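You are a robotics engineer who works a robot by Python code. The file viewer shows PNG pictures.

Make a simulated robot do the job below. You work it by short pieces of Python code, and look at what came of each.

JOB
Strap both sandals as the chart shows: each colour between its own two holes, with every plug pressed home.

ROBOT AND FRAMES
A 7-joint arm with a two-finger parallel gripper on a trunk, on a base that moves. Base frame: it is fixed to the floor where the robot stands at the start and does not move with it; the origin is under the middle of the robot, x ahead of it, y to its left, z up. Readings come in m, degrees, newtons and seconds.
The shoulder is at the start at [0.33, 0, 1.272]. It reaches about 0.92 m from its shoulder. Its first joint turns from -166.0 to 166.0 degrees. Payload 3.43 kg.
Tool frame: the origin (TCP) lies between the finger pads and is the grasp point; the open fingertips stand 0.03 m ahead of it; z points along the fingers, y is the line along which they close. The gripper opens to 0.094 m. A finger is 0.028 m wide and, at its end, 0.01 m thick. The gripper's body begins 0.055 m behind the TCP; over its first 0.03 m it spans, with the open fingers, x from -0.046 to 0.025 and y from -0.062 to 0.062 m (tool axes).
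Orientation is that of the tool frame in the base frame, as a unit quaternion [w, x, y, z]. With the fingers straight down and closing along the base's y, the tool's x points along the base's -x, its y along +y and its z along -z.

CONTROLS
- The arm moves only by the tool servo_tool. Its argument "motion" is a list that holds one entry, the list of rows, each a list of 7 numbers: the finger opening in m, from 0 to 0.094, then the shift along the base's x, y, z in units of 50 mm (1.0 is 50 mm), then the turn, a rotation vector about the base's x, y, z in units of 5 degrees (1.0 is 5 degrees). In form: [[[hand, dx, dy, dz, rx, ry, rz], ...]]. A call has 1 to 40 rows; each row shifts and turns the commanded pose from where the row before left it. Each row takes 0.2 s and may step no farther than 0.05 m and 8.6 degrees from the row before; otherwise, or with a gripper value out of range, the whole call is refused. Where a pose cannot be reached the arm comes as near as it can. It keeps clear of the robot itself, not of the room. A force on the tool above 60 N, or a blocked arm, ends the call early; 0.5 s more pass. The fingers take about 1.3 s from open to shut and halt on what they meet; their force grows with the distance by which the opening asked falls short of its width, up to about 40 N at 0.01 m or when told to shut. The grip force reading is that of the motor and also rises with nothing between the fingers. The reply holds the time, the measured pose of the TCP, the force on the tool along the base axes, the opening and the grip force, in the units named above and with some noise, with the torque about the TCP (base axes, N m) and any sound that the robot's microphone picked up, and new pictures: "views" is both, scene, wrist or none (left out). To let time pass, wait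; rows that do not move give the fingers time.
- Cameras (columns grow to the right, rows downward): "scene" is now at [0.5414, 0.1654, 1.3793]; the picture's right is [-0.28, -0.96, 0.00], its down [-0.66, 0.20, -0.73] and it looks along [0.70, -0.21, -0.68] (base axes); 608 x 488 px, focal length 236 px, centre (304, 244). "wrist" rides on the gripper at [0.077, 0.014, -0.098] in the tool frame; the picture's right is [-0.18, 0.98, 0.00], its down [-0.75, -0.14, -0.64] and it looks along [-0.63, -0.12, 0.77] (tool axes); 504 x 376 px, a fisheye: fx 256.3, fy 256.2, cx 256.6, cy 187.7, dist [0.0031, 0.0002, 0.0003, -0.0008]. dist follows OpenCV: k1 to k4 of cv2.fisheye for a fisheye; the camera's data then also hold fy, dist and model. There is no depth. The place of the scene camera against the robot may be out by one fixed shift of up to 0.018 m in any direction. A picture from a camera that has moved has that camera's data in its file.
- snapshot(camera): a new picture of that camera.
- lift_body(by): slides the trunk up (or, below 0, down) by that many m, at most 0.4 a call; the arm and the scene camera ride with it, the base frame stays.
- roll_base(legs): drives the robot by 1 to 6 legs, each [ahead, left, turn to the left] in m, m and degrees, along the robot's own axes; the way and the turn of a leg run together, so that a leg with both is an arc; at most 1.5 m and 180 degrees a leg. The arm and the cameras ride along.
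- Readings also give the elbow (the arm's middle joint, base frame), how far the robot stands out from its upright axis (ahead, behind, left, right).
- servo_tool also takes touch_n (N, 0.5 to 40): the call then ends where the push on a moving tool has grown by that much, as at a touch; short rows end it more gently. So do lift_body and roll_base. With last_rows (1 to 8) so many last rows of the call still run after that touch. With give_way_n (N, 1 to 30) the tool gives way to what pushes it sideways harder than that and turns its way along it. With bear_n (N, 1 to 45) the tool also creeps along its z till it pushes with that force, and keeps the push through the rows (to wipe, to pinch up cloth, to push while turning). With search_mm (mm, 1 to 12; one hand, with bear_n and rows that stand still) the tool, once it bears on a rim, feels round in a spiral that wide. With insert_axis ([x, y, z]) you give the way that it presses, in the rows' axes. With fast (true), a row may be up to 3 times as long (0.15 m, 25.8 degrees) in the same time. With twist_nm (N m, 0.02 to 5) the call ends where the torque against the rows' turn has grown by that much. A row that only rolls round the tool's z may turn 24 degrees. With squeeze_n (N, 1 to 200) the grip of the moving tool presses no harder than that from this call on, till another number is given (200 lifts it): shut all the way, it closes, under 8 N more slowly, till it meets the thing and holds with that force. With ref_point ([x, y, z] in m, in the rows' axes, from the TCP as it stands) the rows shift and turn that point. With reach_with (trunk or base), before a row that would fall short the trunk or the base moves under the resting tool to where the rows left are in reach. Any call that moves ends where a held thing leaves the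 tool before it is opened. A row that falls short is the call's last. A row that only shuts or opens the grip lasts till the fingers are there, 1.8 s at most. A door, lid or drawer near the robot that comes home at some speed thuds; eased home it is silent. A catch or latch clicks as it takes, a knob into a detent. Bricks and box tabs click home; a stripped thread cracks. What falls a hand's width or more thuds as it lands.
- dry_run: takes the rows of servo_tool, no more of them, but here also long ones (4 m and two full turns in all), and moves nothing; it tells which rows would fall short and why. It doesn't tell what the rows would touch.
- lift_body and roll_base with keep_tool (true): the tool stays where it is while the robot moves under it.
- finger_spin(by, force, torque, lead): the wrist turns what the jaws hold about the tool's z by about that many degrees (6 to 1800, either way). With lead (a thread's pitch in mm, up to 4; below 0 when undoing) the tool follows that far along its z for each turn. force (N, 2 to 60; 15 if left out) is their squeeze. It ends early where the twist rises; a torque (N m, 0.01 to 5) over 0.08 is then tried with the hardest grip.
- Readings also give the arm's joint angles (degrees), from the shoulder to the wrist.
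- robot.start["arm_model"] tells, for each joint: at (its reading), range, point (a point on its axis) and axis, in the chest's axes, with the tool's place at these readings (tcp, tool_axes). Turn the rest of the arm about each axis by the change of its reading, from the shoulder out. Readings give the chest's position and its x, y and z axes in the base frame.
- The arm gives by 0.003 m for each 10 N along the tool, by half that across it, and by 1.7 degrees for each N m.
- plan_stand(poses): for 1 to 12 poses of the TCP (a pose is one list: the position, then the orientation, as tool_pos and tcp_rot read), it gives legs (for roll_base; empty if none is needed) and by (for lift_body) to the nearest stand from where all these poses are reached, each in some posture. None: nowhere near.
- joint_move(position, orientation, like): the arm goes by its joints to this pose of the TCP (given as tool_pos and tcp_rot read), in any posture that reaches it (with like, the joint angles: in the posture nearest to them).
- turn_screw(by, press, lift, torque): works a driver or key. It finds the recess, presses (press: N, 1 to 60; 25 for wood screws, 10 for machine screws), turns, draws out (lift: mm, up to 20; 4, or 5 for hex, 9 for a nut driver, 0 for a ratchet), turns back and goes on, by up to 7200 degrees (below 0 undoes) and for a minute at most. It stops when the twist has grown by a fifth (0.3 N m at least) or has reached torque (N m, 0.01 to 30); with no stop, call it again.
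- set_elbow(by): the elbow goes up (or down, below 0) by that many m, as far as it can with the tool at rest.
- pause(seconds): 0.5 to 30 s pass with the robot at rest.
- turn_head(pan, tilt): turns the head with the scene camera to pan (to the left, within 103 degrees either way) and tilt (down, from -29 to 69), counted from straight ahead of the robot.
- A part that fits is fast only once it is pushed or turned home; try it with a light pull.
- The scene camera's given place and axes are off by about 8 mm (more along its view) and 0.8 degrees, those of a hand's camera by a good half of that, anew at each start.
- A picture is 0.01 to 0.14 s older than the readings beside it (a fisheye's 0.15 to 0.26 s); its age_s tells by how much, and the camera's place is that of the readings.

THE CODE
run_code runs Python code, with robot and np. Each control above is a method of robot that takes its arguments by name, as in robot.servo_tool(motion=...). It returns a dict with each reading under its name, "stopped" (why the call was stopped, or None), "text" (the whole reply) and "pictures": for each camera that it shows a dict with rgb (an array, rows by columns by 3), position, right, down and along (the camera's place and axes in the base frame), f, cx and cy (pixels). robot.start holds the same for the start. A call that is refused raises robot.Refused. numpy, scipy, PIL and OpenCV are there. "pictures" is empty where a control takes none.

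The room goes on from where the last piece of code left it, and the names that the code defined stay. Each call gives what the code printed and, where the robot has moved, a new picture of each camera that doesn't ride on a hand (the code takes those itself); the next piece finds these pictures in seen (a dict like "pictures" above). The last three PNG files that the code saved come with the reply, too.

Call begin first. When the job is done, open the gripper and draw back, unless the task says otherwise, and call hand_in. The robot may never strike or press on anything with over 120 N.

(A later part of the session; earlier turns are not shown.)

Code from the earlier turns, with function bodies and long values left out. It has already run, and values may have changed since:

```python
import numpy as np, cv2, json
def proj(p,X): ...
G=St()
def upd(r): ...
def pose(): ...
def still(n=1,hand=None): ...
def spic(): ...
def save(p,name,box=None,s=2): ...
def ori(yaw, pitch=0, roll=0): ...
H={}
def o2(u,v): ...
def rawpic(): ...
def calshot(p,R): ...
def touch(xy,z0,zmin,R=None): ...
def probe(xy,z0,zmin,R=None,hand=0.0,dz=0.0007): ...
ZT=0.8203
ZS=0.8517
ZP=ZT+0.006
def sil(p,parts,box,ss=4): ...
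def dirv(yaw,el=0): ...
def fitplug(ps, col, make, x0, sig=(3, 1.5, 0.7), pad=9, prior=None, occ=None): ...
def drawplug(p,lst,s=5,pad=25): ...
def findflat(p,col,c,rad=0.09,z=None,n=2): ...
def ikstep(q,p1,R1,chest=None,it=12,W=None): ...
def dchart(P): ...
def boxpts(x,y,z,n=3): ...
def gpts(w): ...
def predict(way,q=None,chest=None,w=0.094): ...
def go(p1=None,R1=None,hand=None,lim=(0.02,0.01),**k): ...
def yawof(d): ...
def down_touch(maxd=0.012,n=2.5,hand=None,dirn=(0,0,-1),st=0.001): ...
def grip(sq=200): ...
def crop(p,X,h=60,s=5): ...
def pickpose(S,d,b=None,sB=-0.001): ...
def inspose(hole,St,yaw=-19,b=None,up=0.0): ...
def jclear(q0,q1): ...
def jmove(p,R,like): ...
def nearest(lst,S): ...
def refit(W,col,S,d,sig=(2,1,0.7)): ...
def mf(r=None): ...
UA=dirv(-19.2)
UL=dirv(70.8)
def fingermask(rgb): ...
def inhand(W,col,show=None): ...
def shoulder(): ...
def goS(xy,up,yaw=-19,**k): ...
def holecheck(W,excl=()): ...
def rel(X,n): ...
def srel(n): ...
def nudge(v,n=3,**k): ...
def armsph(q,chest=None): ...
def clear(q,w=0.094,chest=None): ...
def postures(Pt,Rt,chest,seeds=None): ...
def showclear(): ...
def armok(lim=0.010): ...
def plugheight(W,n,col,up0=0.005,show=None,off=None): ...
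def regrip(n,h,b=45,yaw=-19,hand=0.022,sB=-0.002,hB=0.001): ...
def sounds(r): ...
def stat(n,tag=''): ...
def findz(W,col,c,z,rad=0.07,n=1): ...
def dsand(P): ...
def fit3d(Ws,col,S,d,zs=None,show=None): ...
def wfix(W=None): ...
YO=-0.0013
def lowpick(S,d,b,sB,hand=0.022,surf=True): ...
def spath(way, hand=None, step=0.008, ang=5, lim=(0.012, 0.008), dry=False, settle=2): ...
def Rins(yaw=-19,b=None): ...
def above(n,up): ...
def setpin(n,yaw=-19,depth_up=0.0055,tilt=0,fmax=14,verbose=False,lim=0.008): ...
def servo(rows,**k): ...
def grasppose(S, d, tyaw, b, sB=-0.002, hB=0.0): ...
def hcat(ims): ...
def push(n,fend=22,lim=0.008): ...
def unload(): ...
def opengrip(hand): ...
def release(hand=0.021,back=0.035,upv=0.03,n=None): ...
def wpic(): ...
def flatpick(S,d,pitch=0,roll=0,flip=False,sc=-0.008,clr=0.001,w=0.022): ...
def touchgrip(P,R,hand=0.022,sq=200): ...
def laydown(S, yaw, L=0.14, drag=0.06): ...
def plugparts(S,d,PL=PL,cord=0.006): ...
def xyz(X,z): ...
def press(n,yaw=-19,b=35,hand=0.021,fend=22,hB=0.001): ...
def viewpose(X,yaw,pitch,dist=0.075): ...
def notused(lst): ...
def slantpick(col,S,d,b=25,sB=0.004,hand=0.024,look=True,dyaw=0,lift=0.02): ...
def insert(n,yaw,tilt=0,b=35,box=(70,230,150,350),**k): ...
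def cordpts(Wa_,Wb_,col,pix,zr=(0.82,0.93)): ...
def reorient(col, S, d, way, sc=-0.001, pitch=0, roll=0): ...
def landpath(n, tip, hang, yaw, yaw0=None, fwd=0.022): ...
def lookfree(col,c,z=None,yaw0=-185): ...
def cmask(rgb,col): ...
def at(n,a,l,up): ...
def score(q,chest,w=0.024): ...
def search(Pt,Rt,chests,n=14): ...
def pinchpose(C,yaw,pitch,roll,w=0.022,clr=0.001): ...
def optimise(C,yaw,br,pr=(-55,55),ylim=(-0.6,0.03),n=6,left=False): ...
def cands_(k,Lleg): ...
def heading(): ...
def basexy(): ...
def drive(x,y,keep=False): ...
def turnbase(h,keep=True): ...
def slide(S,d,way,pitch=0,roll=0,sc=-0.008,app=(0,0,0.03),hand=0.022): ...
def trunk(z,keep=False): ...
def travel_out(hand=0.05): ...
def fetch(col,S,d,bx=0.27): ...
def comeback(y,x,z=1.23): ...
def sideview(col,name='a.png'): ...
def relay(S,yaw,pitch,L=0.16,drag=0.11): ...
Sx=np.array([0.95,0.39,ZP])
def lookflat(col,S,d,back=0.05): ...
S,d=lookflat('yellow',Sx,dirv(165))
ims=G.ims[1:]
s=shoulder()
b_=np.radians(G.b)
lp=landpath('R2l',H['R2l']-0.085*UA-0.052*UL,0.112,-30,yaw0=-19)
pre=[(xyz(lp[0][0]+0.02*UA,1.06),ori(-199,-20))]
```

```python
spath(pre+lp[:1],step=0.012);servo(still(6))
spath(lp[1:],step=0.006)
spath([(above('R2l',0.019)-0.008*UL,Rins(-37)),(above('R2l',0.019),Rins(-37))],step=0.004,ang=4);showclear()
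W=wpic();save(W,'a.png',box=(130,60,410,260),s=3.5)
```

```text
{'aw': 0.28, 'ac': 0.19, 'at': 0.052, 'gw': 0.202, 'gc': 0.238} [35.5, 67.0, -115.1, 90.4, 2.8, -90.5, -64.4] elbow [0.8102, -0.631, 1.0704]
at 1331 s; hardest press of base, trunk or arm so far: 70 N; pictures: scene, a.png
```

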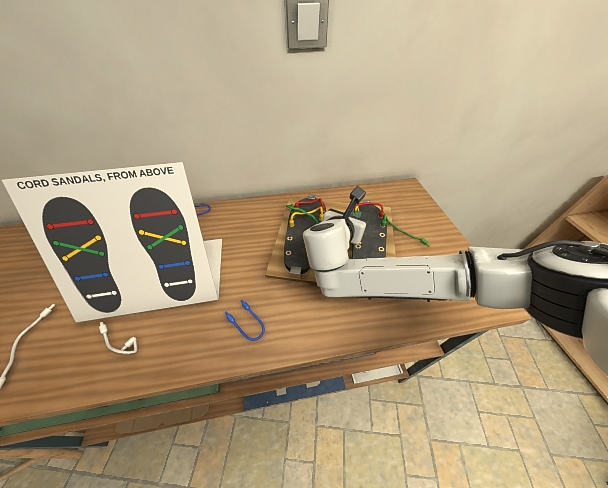

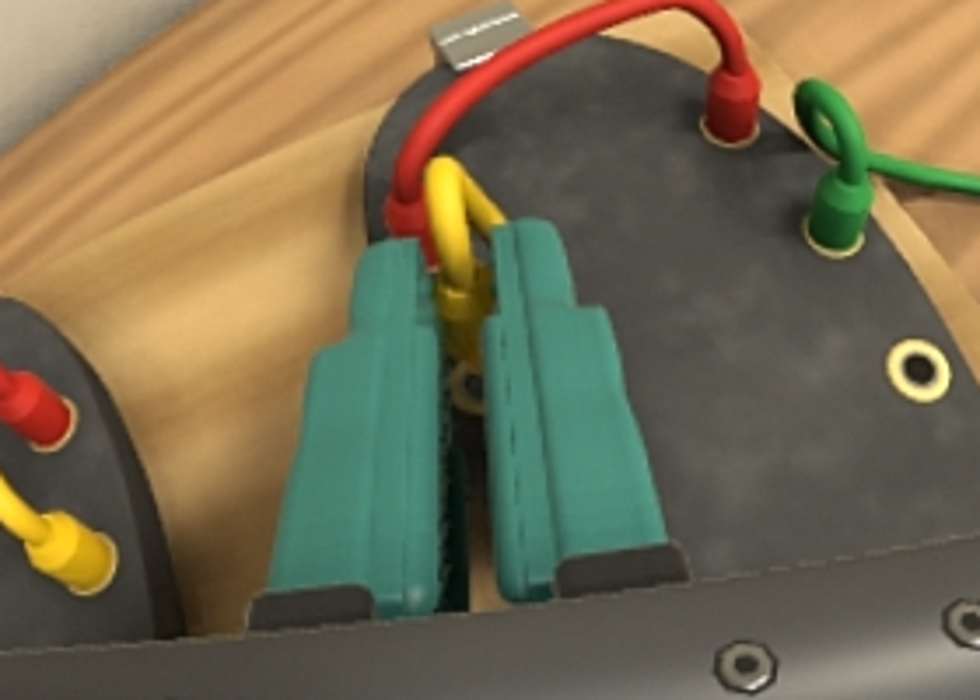

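```python
spath([(above('R2l',0.034),Rins(-52))],step=0.004,ang=4);showclear()
W=wpic();A=spic();save(hcat([cv2.resize(W['rgb'][60:260,160:440],None,fx=3,fy=3),crop(A,H['R3l'],38,8)]),'a.png',s=1)
```

```text
{'aw': 0.257, 'ac': 0.147, 'at': 0.044, 'gw': 0.201, 'gc': 0.228} [27.3, 65.2, -107.1, 81.9, 9.3, -102.2, -61.9] elbow [0.8299, -0.5827, 1.0654]
at 1333 s; hardest press of base, trunk or arm so far: 70 N; pictures: scene, a.png
```

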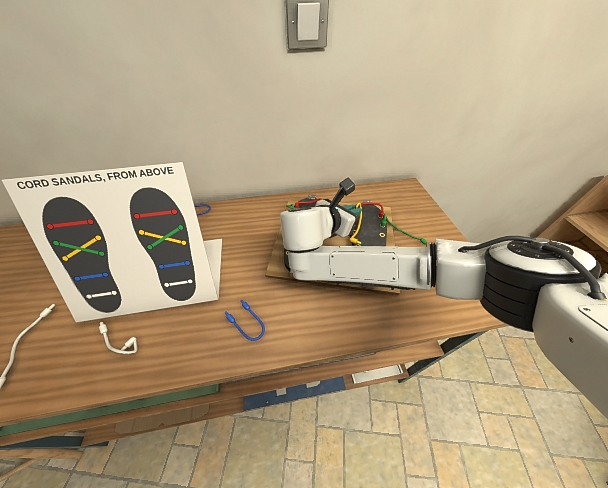

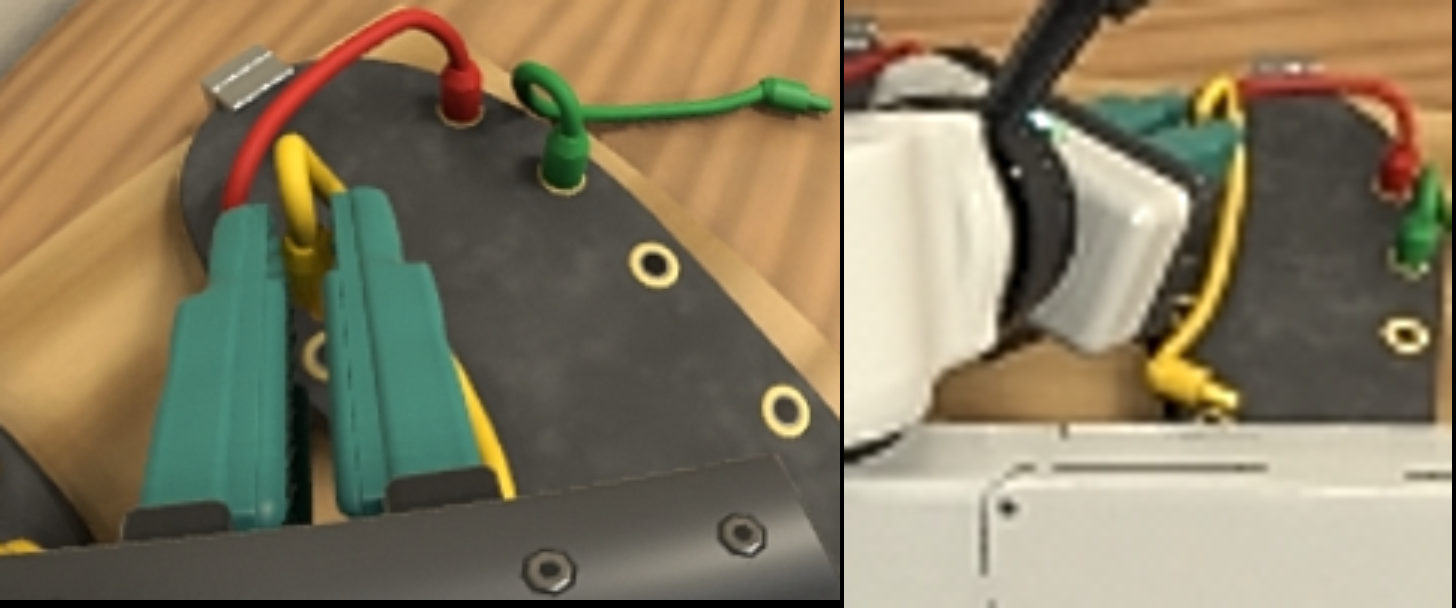

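```python
spath([(at('R2l',-30,-10,90),Rins(-48)),(at('R2l',-75,-45,150),Rins(-45))],step=0.007);servo(still(8));showclear()
W=wpic();A=spic();X=shoulder()+0.022*dirv(-45)-[0,0,0.09]
save(hcat([crop(W,X,60,5),crop(A,X,50,6)]),'a.png',s=1);print(proj(W,X),proj(A,X))
```

```text
{'aw': 0.356, 'ac': 0.251, 'at': 0.188, 'gw': 0.289, 'gc': 0.261} [42.2, 77.2, -110.1, 118.3, 14.3, -115.4, -62.5] elbow [0.8054, -0.6772, 1.1356]
[274.0824 181.4196] [374.2946 223.2734]
at 1340 s; hardest press of base, trunk or arm so far: 70 N; pictures: scene, a.png
```

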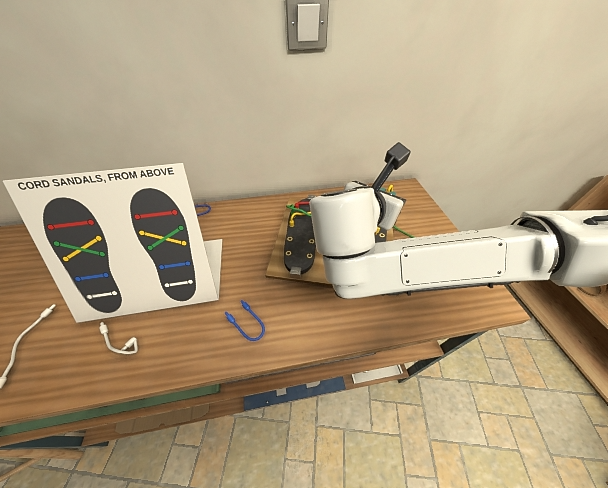

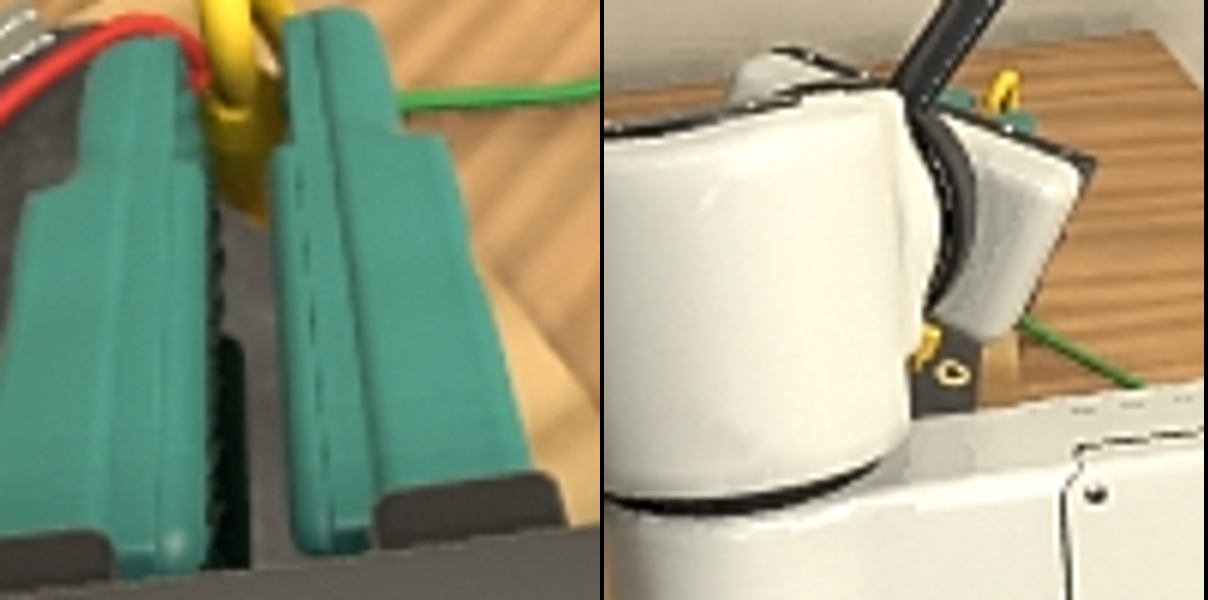

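```python
import inspect
print(pose())
print(G.b,G.St)
```

```text
(array([ 1.0665, -0.4952,  1.0233]), Rotation.from_matrix(array([[ 0.3041, -0.7089,  0.6364],
                            [-0.3071, -0.7053, -0.6389],
                            [ 0.9018, -0.0012, -0.4322]])))
25.5 [-0.0075 -0.0013  0.0326]
at 1340 s; hardest press of base, trunk or arm so far: 70 N; pictures: none, as the robot has not moved
```

```python
Sx=spic();W=wpic()
save(Sx,'a.png',box=(280,130,480,330),s=4);save(W,'b.png',s=2)
```

```text
at 1341 s; hardest press of base, trunk or arm so far: 70 N; pictures: scene, a.png, b.png
```

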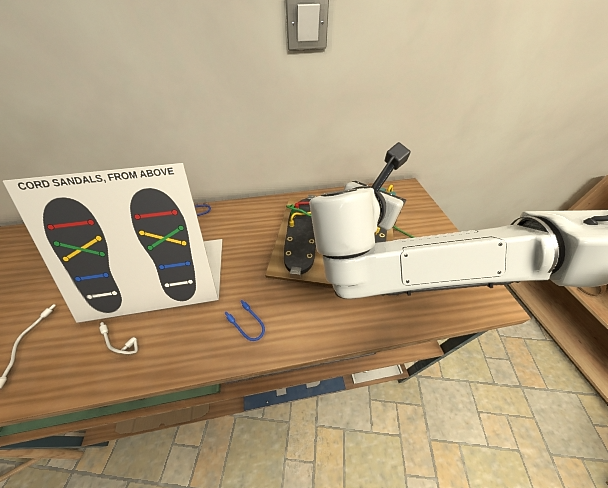

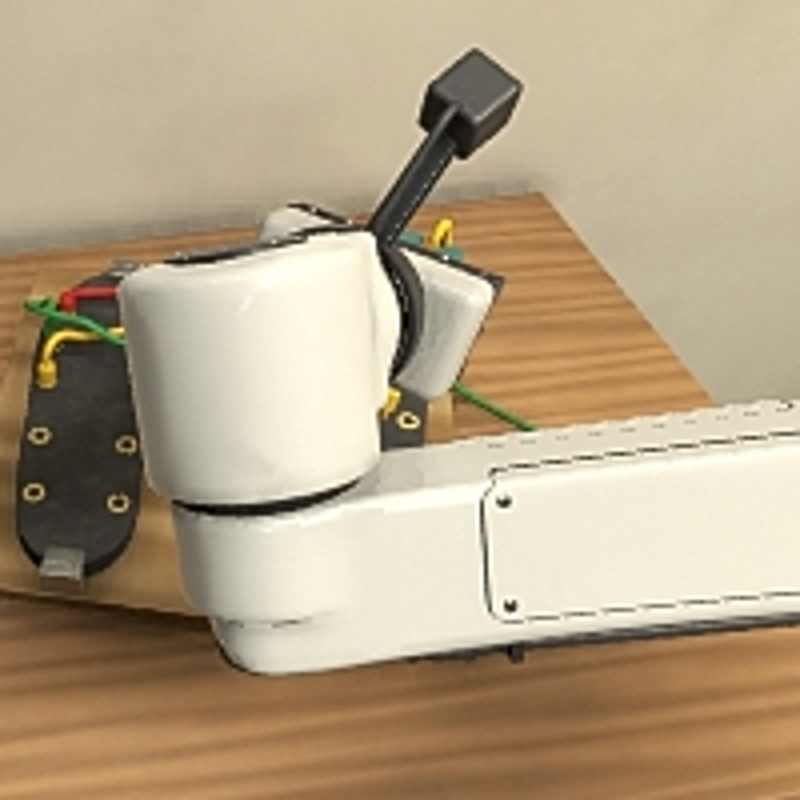

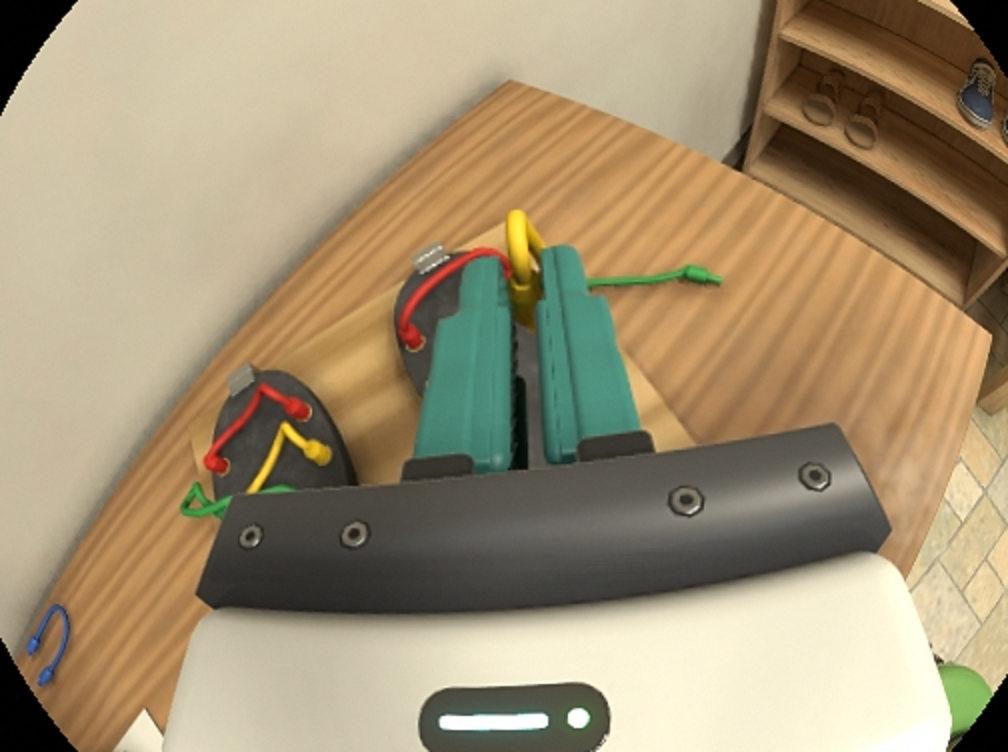

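```python
def ray(p,u,v):
    r=p['along']+np.array(p['right'])*(u-p['cx'])/p['f']+np.array(p['down'])*(v-p['cy'])/p['f'];return np.array(p['position']),r/np.linalg.norm(r)
o,r=ray(Sx,377,231);S=shoulder();print('S',S,srel('R2l'))
for dz in (0.07,0.085,0.10,0.115):
    X=o+r*((S[2]-dz-o[2])/r[2]);print(dz,X,'rel R2l',(X-H['R2l'])@UA*1000,(X-H['R2l'])@UL*1000,'rel S',(X-S)*1000)
print(proj(Sx,S))
for n in ['R2r','R3l','R3r','R4l','R4r','R5l','R5r']: print(n,((H[n]-H['R2l'])@UA*1000).round(),((H[n]-H['R2l'])@UL*1000).round())
for tip,y,y0 in [((-80,-70),-45,-45),((-75,-80),-45,-45),((-85,-65),-40,-40)]:
    w=landpath('R2l',at('R2l',tip[0],tip[1],0),0.112,y,y0);print(tip,spath(w,dry=True))
```

```text
S [ 1.0859 -0.5128  1.0025] [-76.4103 -46.9458 150.6075]
0.07 [ 1.0587 -0.5135  0.9325] rel R2l -101.87757522748134 -56.54036462518521 rel S [-27.206   -0.6856 -70.    ]
0.085 [ 1.0714 -0.5223  0.9175] rel R2l -87.03289217307861 -60.63584230564877 rel S [-14.5339  -9.4352 -85.    ]
0.1 [ 1.0841 -0.531   0.9025] rel R2l -72.18820911867604 -64.7313199861124 rel S [  -1.8618  -18.1848 -100.    ]
0.115 [ 1.0967 -0.5398  0.8875] rel R2l -57.343526064273505 -68.82679766657603 rel S [  10.8103  -26.9344 -115.    ]
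[379.6938 199.2833]
R2r 0.0 -83.0
R3l -36.0 -6.0
R3r -36.0 -80.0
R4l -86.0 -17.0
R4r -86.0 -75.0
R5l -134.0 -15.0
R5r -134.0 -69.0
(-80, -70) (array([  27.,   78., -125.,   90.,   21.,  -94.,  -49.]), np.float64(0.0001), {'aw': 0.269, 'ac': 0.163, 'at': 0.058, 'gw': 0.202, 'gc': 0.23})
(-75, -80) (array([  28.,   75., -122.,   89.,   18.,  -95.,  -52.]), np.float64(0.0001), {'aw': 0.269, 'ac': 0.163, 'at': 0.055, 'gw': 0.202, 'gc': 0.23})
(-85, -65) (array([  32.,   72., -119.,   91.,   10.,  -93.,  -58.]), np.float64(0.0002), {'aw': 0.277, 'ac': 0.18, 'at': 0.06, 'gw': 0.202, 'gc': 0.234})
at 1341 s; hardest press of base, trunk or arm so far: 70 N; pictures: none, as the robot has not moved
```

```python
w=[(at('R2l',-95,-75,150),Rins(-10))];print(spath(w,dry=True));spath(w);servo(still(4))
Sx=spic();W=wpic();print(srel('R2l'))
save(crop(Sx,shoulder()-[0,0,0.06],60,7),'a.png',s=1);save(W,'b.png',box=(130,40,400,260),s=3)
```

```text
(array([  66.,   88., -124.,  132.,   -4.,  -74.,  -73.]), np.float64(0.0), {'aw': 0.367, 'ac': 0.27, 'at': 0.186, 'gw': 0.293, 'gc': 0.273})
[-95.4464 -74.6916 149.3353]
at 1344 s; hardest press of base, trunk or arm so far: 70 N; pictures: scene, a.png, b.png
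```

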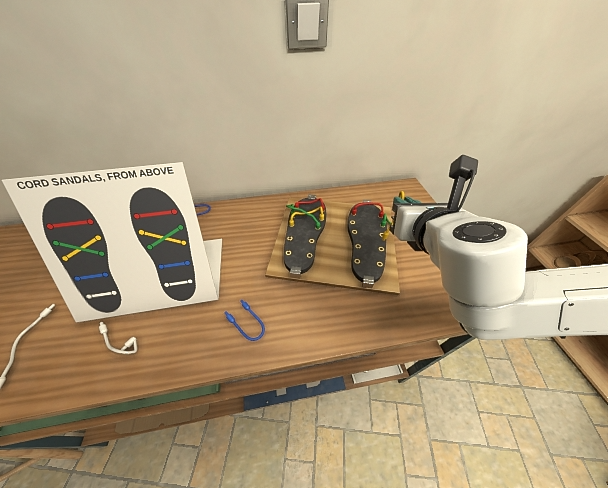

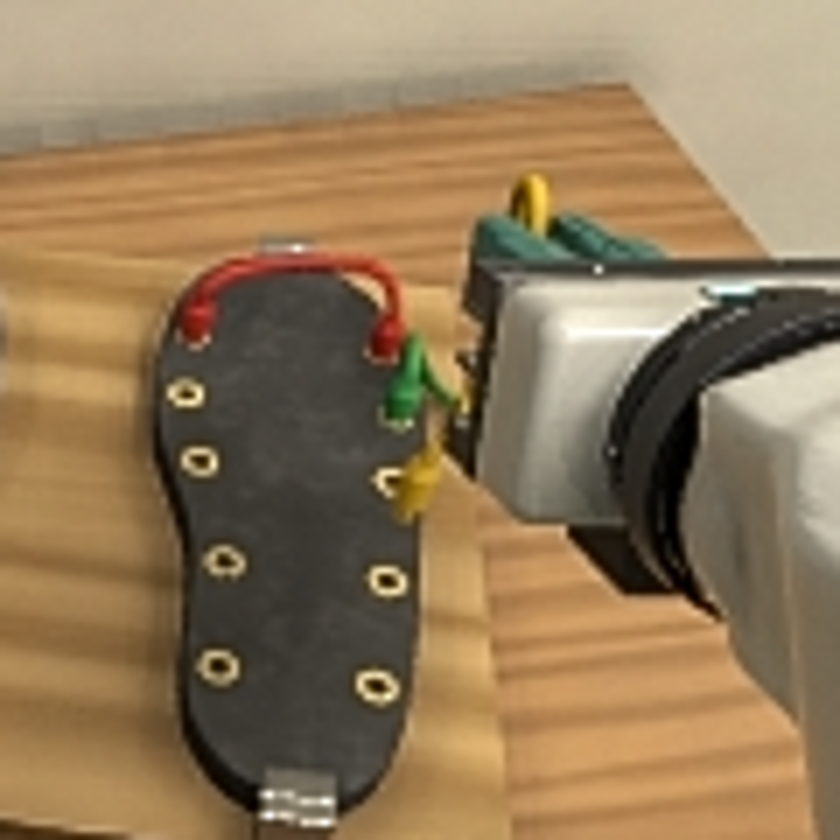

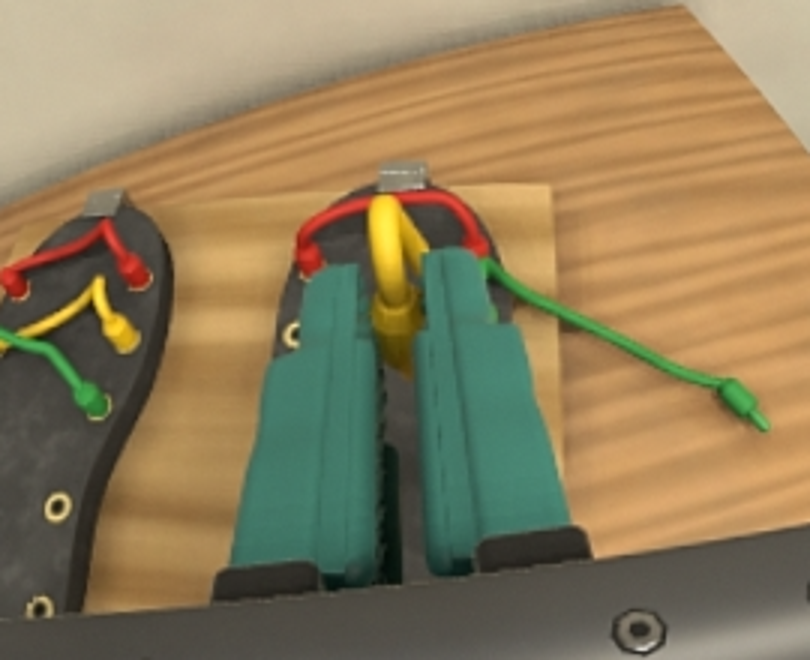

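```python
w=landpath('R2l',at('R2l',-68,-74,0),0.112,-42,-35);print(spath(w,dry=True))
spath(w,step=0.006);showclear();stat('R2l')
Sx=spic();W=wpic()
save(crop(Sx,shoulder()-[0,0,0.02],50,7),'a.png',s=1);save(W,'b.png',box=(130,40,400,260),s=3)
```

```text
(array([  32.,   70., -116.,   89.,    9.,  -95.,  -59.]), np.float64(0.0002), {'aw': 0.274, 'ac': 0.174, 'at': 0.055, 'gw': 0.202, 'gc': 0.233})
{'aw': 0.273, 'ac': 0.174, 'at': 0.055, 'gw': 0.201, 'gc': 0.232} [31.9, 70.5, -116.5, 89.3, 9.4, -94.0, -59.7] elbow [0.826, -0.6145, 1.0859]
 S [ 1.   2.1 26.4] F [ 0.58 -0.03  0.02] w 0.0102
at 1352 s; hardest press of base, trunk or arm so far: 70 N; pictures: scene, a.png, b.png
```

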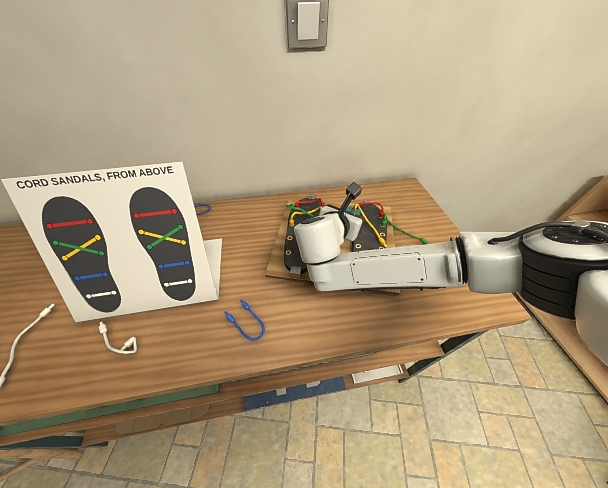

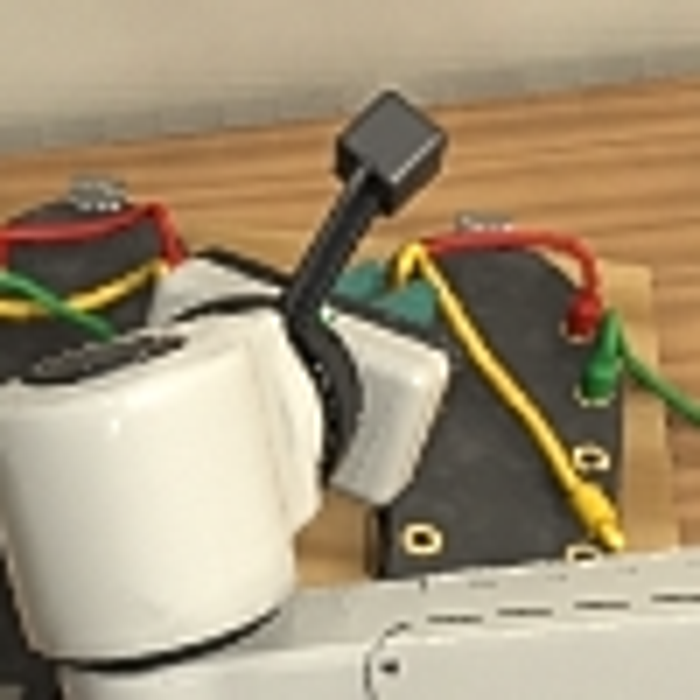

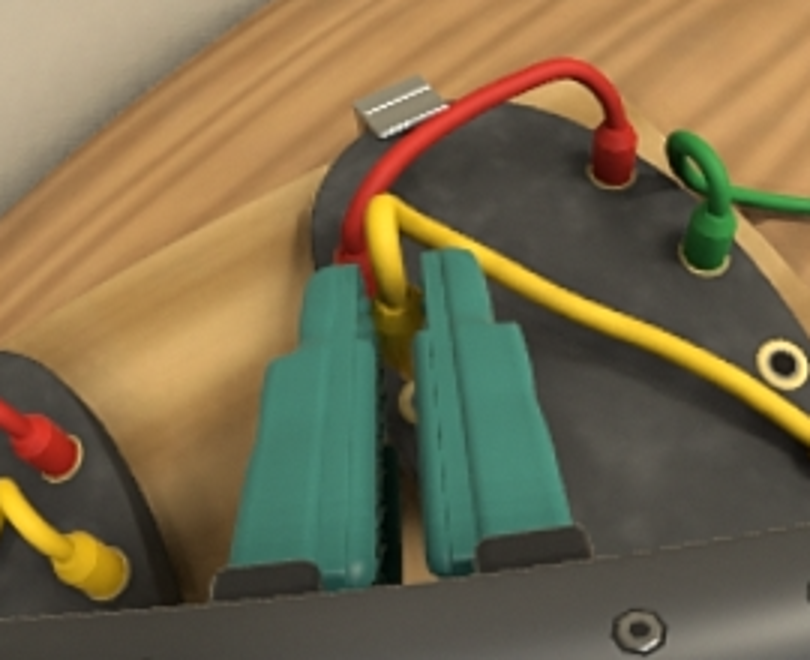

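```python
spath([(at('R2l',5,14,26),Rins(-42)),(at('R2l',0,0,22),Rins(-42))],step=0.005)
ok=insert('R2l',-42,depth_up=0.0062);print(ok)
W=wpic();save(W,'b.png',box=(130,40,440,280),s=2.5)
```

```text
rings 3 [-0.6429  0.9108  0.    ] [0.0852 0.1025 0.    ]
13.1/-0 12.9/1 11.4/2 10.4/4 10.3/4 10.3/4 9.2/4 8.9/6 7.9/8 7.2/9 6.9/10 6.9/10 7.1/12 6.9/14 4.9/14
set S [-0.7  1.3  4.9] F [ 1.57  0.03 14.25] w 0.0102   
{'aw': 0.276, 'ac': 0.17, 'at': 0.037, 'gw': 0.203, 'gc': 0.234} [31.2, 68.3, -117.7, 86.4, 7.4, -93.1, -58.2] elbow [0.8261, -0.6081, 1.0761]
4.1/4 4.1/7 4.1/9 2.9/9 2.1/10 SNAP 2.0/14 2.0/16 1.8/18 1.8/22 1.5/24
pressed S [0.  1.  1.5] F [-1.33  0.88 24.3 ] w 0.0101   
snap True
opened S [0.2 1.2 1.2] F [-0.09 -0.4   0.01] w 0.021   
True
at 1395 s; hardest press of base, trunk or arm so far: 70 N; pictures: scene, a.png, b.png
```

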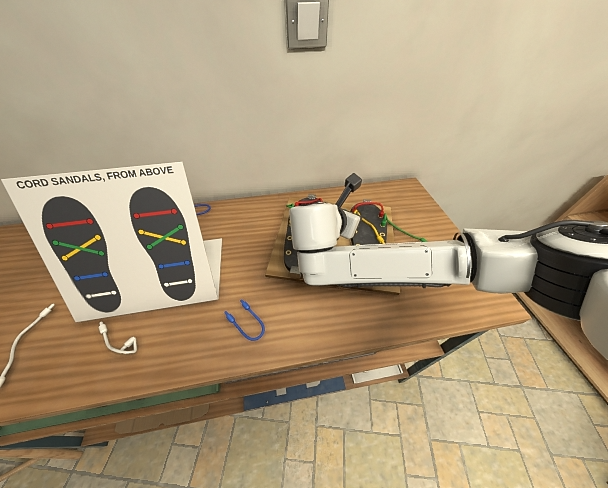

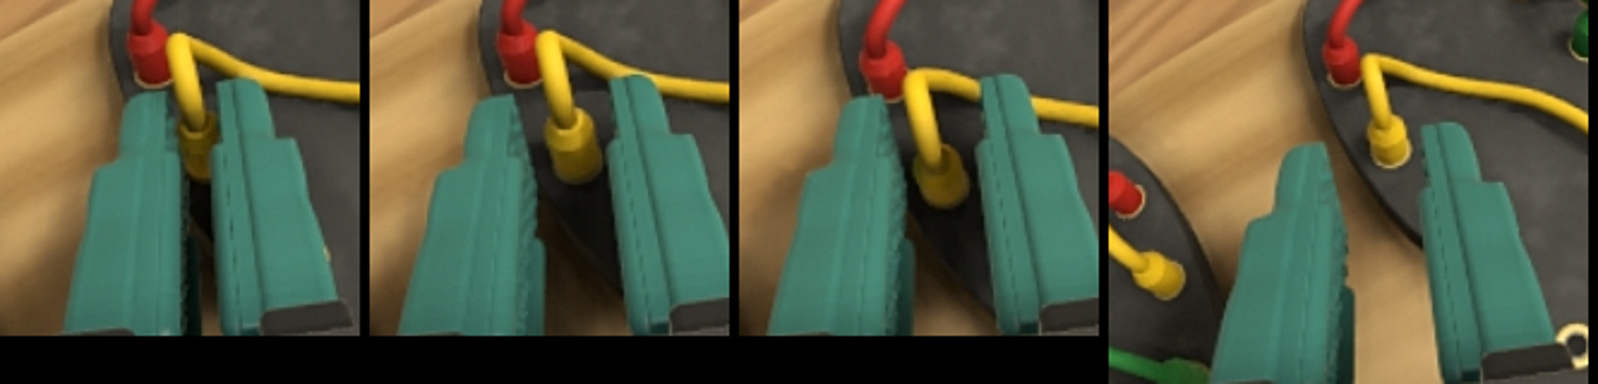

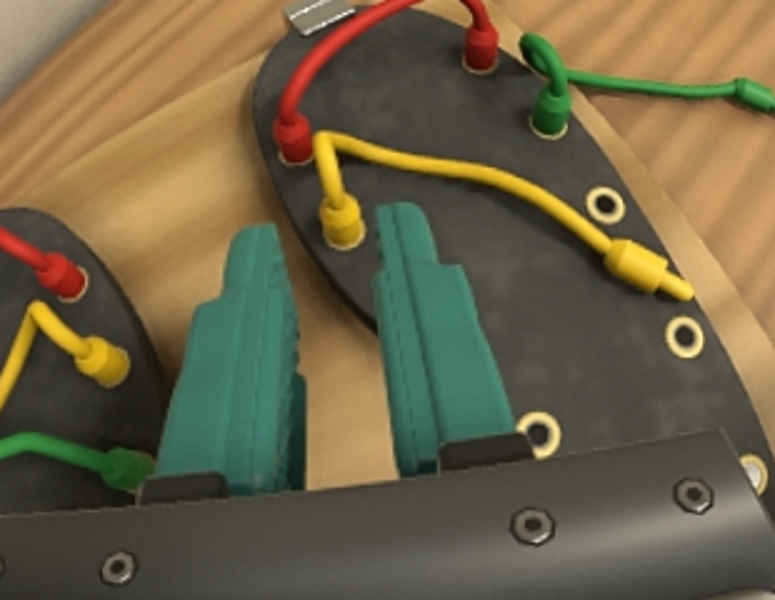

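```python
S,d=lookfree('yellow',at('R2l',-66,-72,0)[:2],yaw0=-170)
print(S,yawof(d),np.degrees(np.arcsin(d[2])),G.W2['off'],(S[2]-ZS)*1000)
```

```text
rings 8 [-0.0879  0.2504  0.    ] [0.1206 0.2351 0.    ]
yellow [ 1.0865 -0.5432  0.8577] yaw -171.4 sc 0.69 e 0.058
yellow [ 1.1035 -0.5409  0.8577] yaw 6.4 sc 0.51 e 0.102
rings 7 [-0.8264 -0.3363  0.    ] [0.0503 0.1808 0.    ]
yellow S [ 1.0862 -0.5434  0.8583] yaw -169.6 el 5.5 e 0.045 z-ZS 6.6
[ 1.0862 -0.5434  0.8583] -169.6196754795385 5.454997727781497 [-0.0008 -0.0003  0.    ] 6.61434370613867
at 1401 s; hardest press of base, trunk or arm so far: 70 N; pictures: scene, b.png, c.png
```

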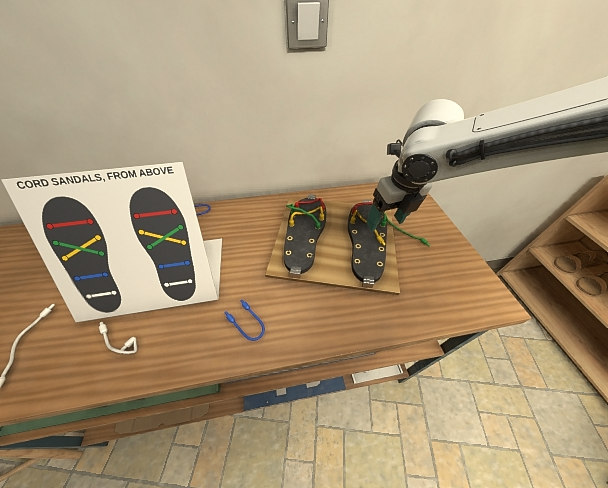

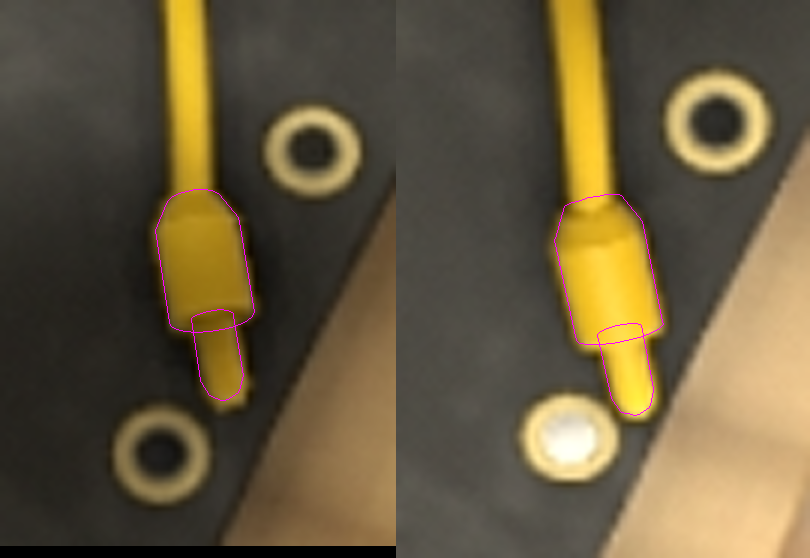

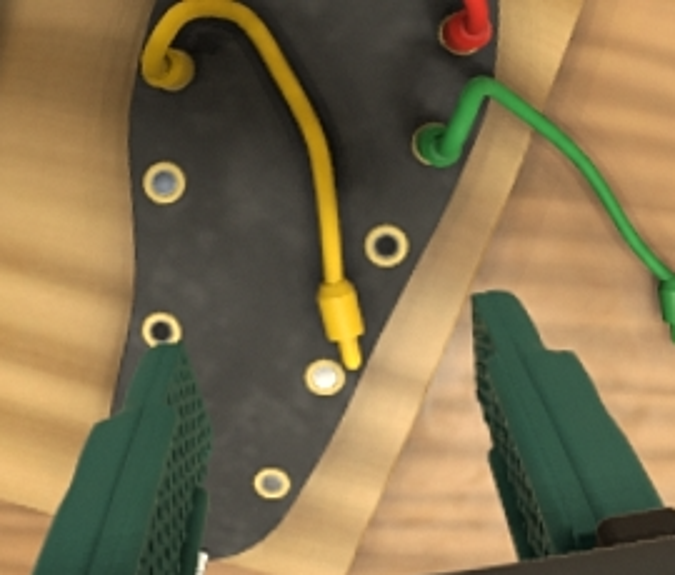

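```python
S=S.copy();S[2]=ZS+0.006;d=dirv(yawof(d));S,d=refit(G.W2,'yellow',S,d)
slantpick('yellow',S+G.W2['off'],d,b=25,look=False);showclear()
save(wpic(),'b.png',box=(130,0,440,280),s=2.5)
```

```text
refit [-0.4151 -0.06    0.1696] e 0.032
refit [ 0.912   1.615  -0.4752] e 0.145
touch: err mm [-0.3529 -0.0407  0.2941] along 0.4 [-1.61 -0.12  3.75]
grip w 0.0108 along -0.8 [ 0.35 -0.95  4.  ]
St [-8.0153 -1.3    35.2717] b 24.9
{'aw': 0.144, 'ac': 0.276, 'at': 0.122, 'gw': 0.133, 'gc': 0.34} [22.7, 90.9, -118.0, 54.2, 115.1, -92.3, -164.7] elbow [0.8735, -0.5752, 1.2096]
at 1414 s; hardest press of base, trunk or arm so far: 70 N; pictures: scene, a.png, b.png
```

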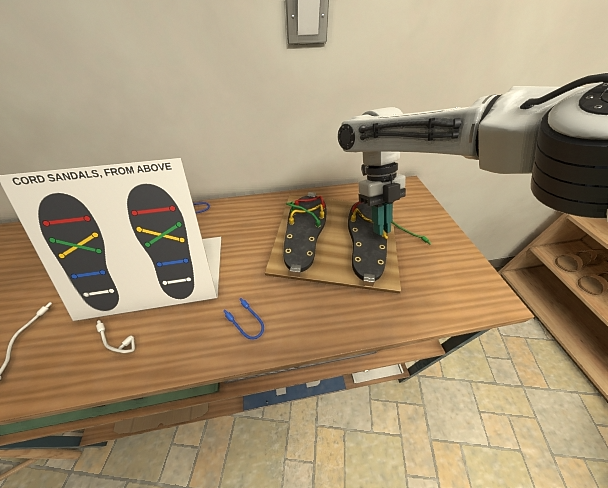

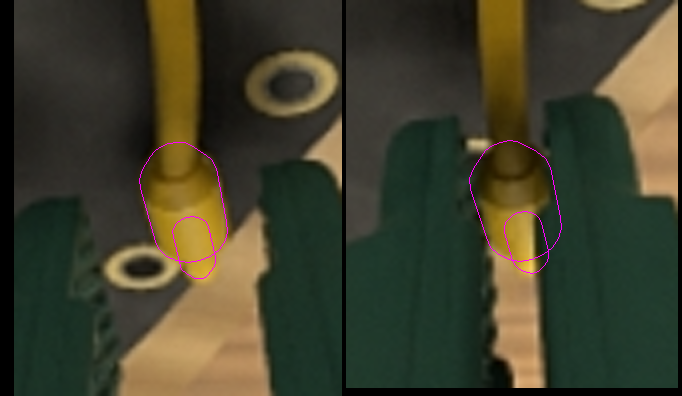

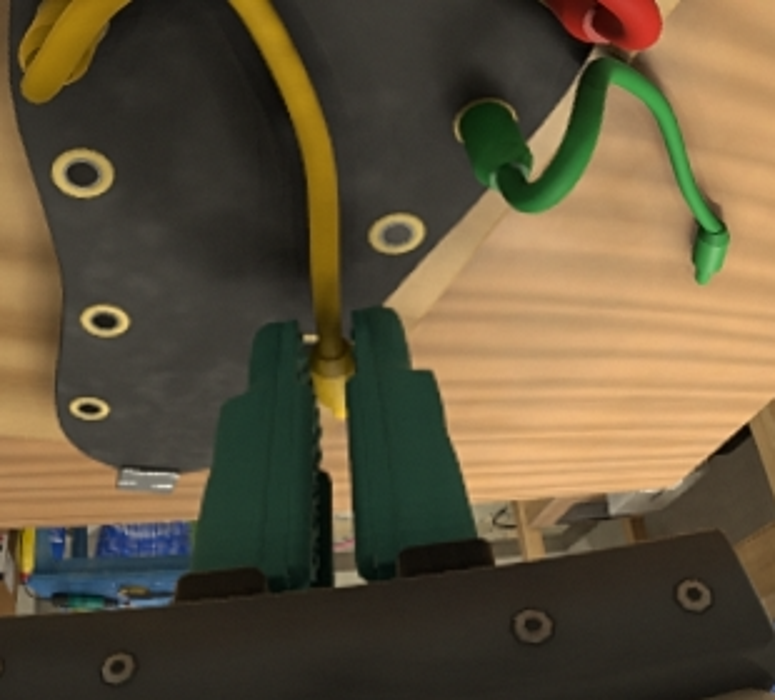

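```python
y=yawof(pose()[1].apply(G.dt));print(y)
w=[(at('R3r',-20,8,40),ori(y,-20)),(at('R3r',-5,3,36),Rins(3)),(at('R3r',0,0,26),Rins(3))]
print(spath(w,dry=True));spath(w,step=0.006);showclear();stat('R3r')
save(wpic(),'b.png',box=(130,40,400,260),s=3)
```

```text
-168.99877966524707
(array([  75.,   64., -119.,  108.,  -16.,  -41.,  -94.]), np.float64(0.0001), {'aw': 0.158, 'ac': 0.284, 'at': 0.061, 'gw': 0.139, 'gc': 0.343})
{'aw': 0.37, 'ac': 0.392, 'at': 0.06, 'gw': 0.272, 'gc': 0.372} [75.5, 62.4, -118.8, 108.7, -15.6, -40.6, -96.1] elbow [0.6321, -0.7617, 1.0323]
 S [-0.6  0.7 24.6] F [-0.23 -0.11 -0.48] w 0.0108
at 1419 s; hardest press of base, trunk or arm so far: 70 N; pictures: scene, b.png
```

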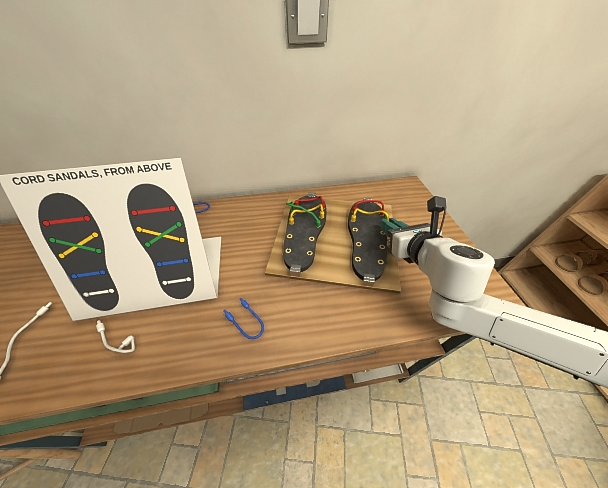

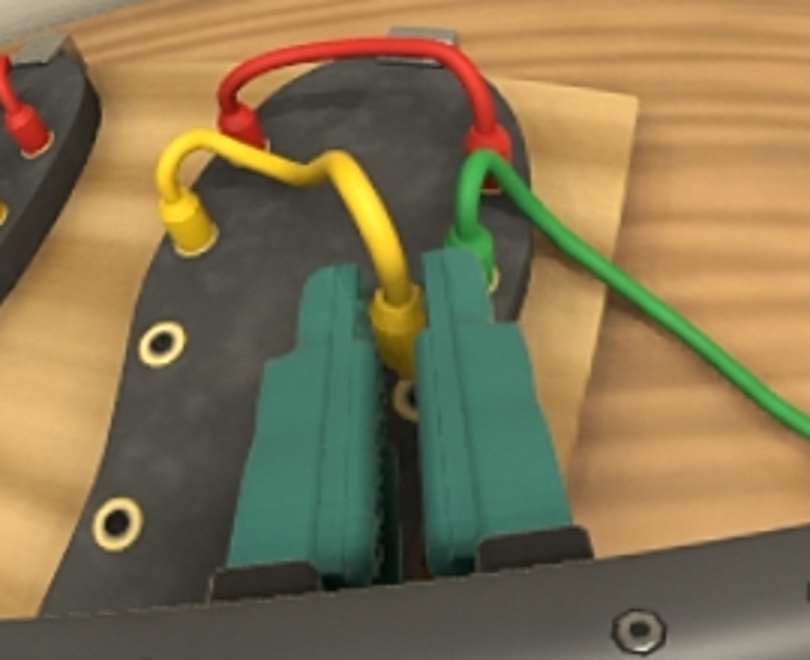

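```python
ok=insert('R3r',3);print(ok)
W=wpic();save(W,'b.png',box=(130,40,500,300),s=2.5)
```

```text
rings 4 [-1.2431  0.043   0.    ] [0.1724 0.4877 0.    ]
14.5/-0 15.0/-0 13.7/-0 13.5/0 11.4/-0 12.0/2 11.8/2 10.0/3 6.8/4 7.0/5 6.5/6 6.9/7 6.0/10 5.8/11 5.7/11 5.2/13
set S [-1.1  1.4  5.2] F [-0.48  0.94 12.82] w 0.0108   
{'aw': 0.371, 'ac': 0.39, 'at': 0.038, 'gw': 0.272, 'gc': 0.37} [75.9, 59.7, -119.5, 105.6, -19.0, -38.5, -95.6] elbow [0.6249, -0.7543, 1.0168]
6.7/4 6.7/7 6.7/9 4.7/9 3.4/9 SNAP 3.0/12 1.9/14 1.8/19 1.7/23
pressed S [-1.5  1.   1.7] F [-2.11  0.89 22.55] w 0.0101   
snap True
opened S [-1.3  1.2  1.4] F [ 0.15 -0.07 -0.23] w 0.0206   
True
at 1458 s; hardest press of base, trunk or arm so far: 70 N; pictures: scene, a.png, b.png
```

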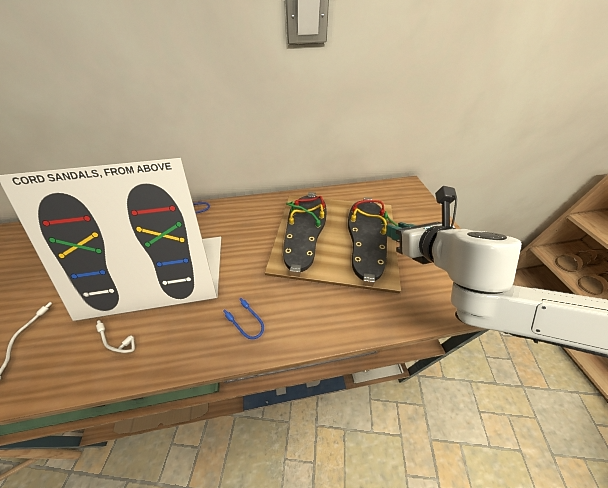

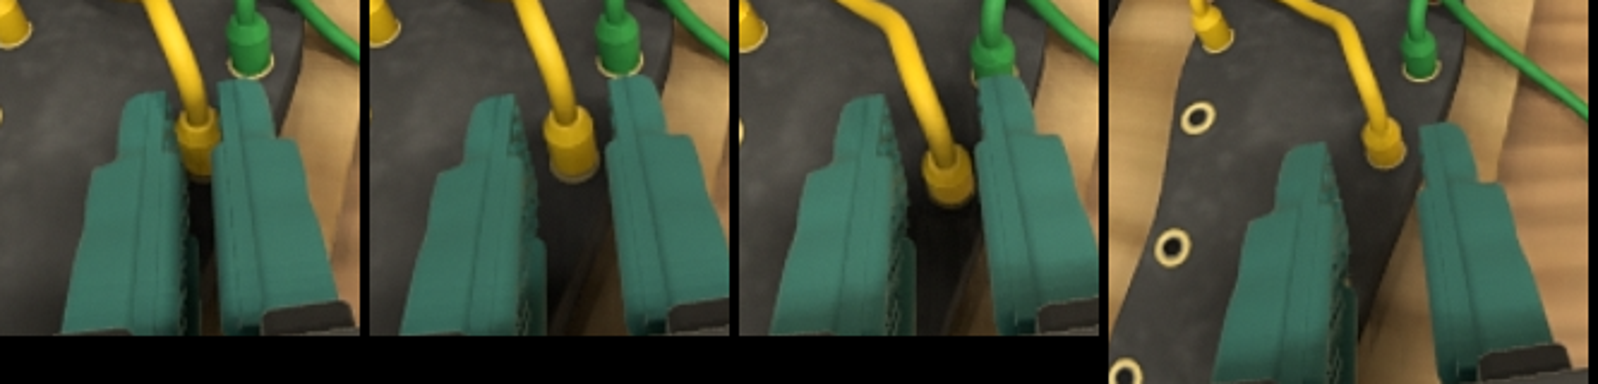

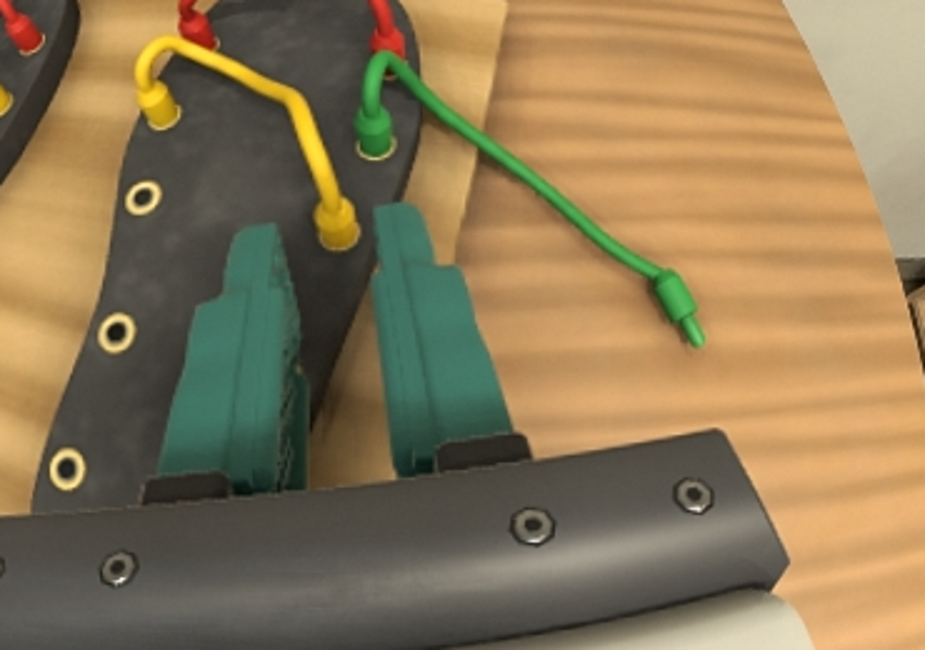

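```python
S,d=nearest(findflat(W,'green',np.array([1.06,-0.66]),rad=0.08,n=2),np.array([1.06,-0.66,ZP]))
print(S,yawof(d))
for y in (yawof(d),yawof(d)-10,yawof(d)-20):
    P,R=pickpose(S,dirv(y),25,0.004);print(round(y),predict([(P+[0,0,0.1],ori(y,-10)),(P,R)]))
print([ (j['range']) for j in robot.start['arm_model']['joints']] if 'joints' in robot.start['arm_model'] else robot.start['arm_model'].keys())
print(basexy(),G.last.keys())
```

```text
green [ 1.0846 -0.6777  0.8263] yaw -157.2 sc 0.63 e 0.063
green [ 1.0984 -0.67    0.8263] yaw 33.7 sc 0.44 e 0.128
[ 1.0846 -0.6777  0.8263] -157.18963203065923
-157 (array([  40.,   77.,  -99.,   65.,   81.,  -99., -172.]), np.float64(0.0509), {'aw': 0.188, 'ac': 0.368, 'at': 0.091, 'gw': 0.166, 'gc': 0.371})
-167 (array([  35.,   85., -116.,   55.,  101.,  -88., -171.]), np.float64(0.0314), {'aw': 0.176, 'ac': 0.39, 'at': 0.095, 'gw': 0.155, 'gc': 0.373})
-177 (array([  32.,   74.,  -88.,   41.,   80., -102., -172.]), np.float64(0.0253), {'aw': 0.166, 'ac': 0.417, 'at': 0.111, 'gw': 0.146, 'gc': 0.374})
dict_keys(['at', 'range', 'point', 'axis', 'slides', 'tcp', 'tool_axes'])
[ 0.1889 -0.4602] dict_keys(['stopped', 'text', 'time_s', 'tool_pos', 'tcp_rot', 'wrist_force', 'mean force', 'wrist_torque', 'gripper_width', 'grip_force', 'joint angles', 'elbow', "joints allow a turn about the tool's z of", 'trunk travel left (down, up)', 'robot x, y, heading', 'stands out', 'chest position', 'chest axes', 'head pan, tilt', 'hardest press of base, trunk or arm so far', 'stops so far', 'pictures'])
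at 1458 s; hardest press of base, trunk or arm so far: 70 N; pictures: none, as the robot has not moved
```

```python
go(pose()[0]+[-0.02,0,0.12],hand=0.05,quiet=True)
print(G.last['stands out'])
upd(robot.turn_head(pan=-80,tilt=60));A=spic();save(A,'a.png',s=1.5)
upd(robot.turn_head(pan=-45,tilt=50));B=spic();save(B,'b.png',s=1.5)
upd(robot.turn_head(pan=-10,tilt=50))
```

```text
[0.882, 0.45, 0.327, 0.426]
at 1464 s; hardest press of base, trunk or arm so far: 70 N; pictures: scene, a.png, b.png
```

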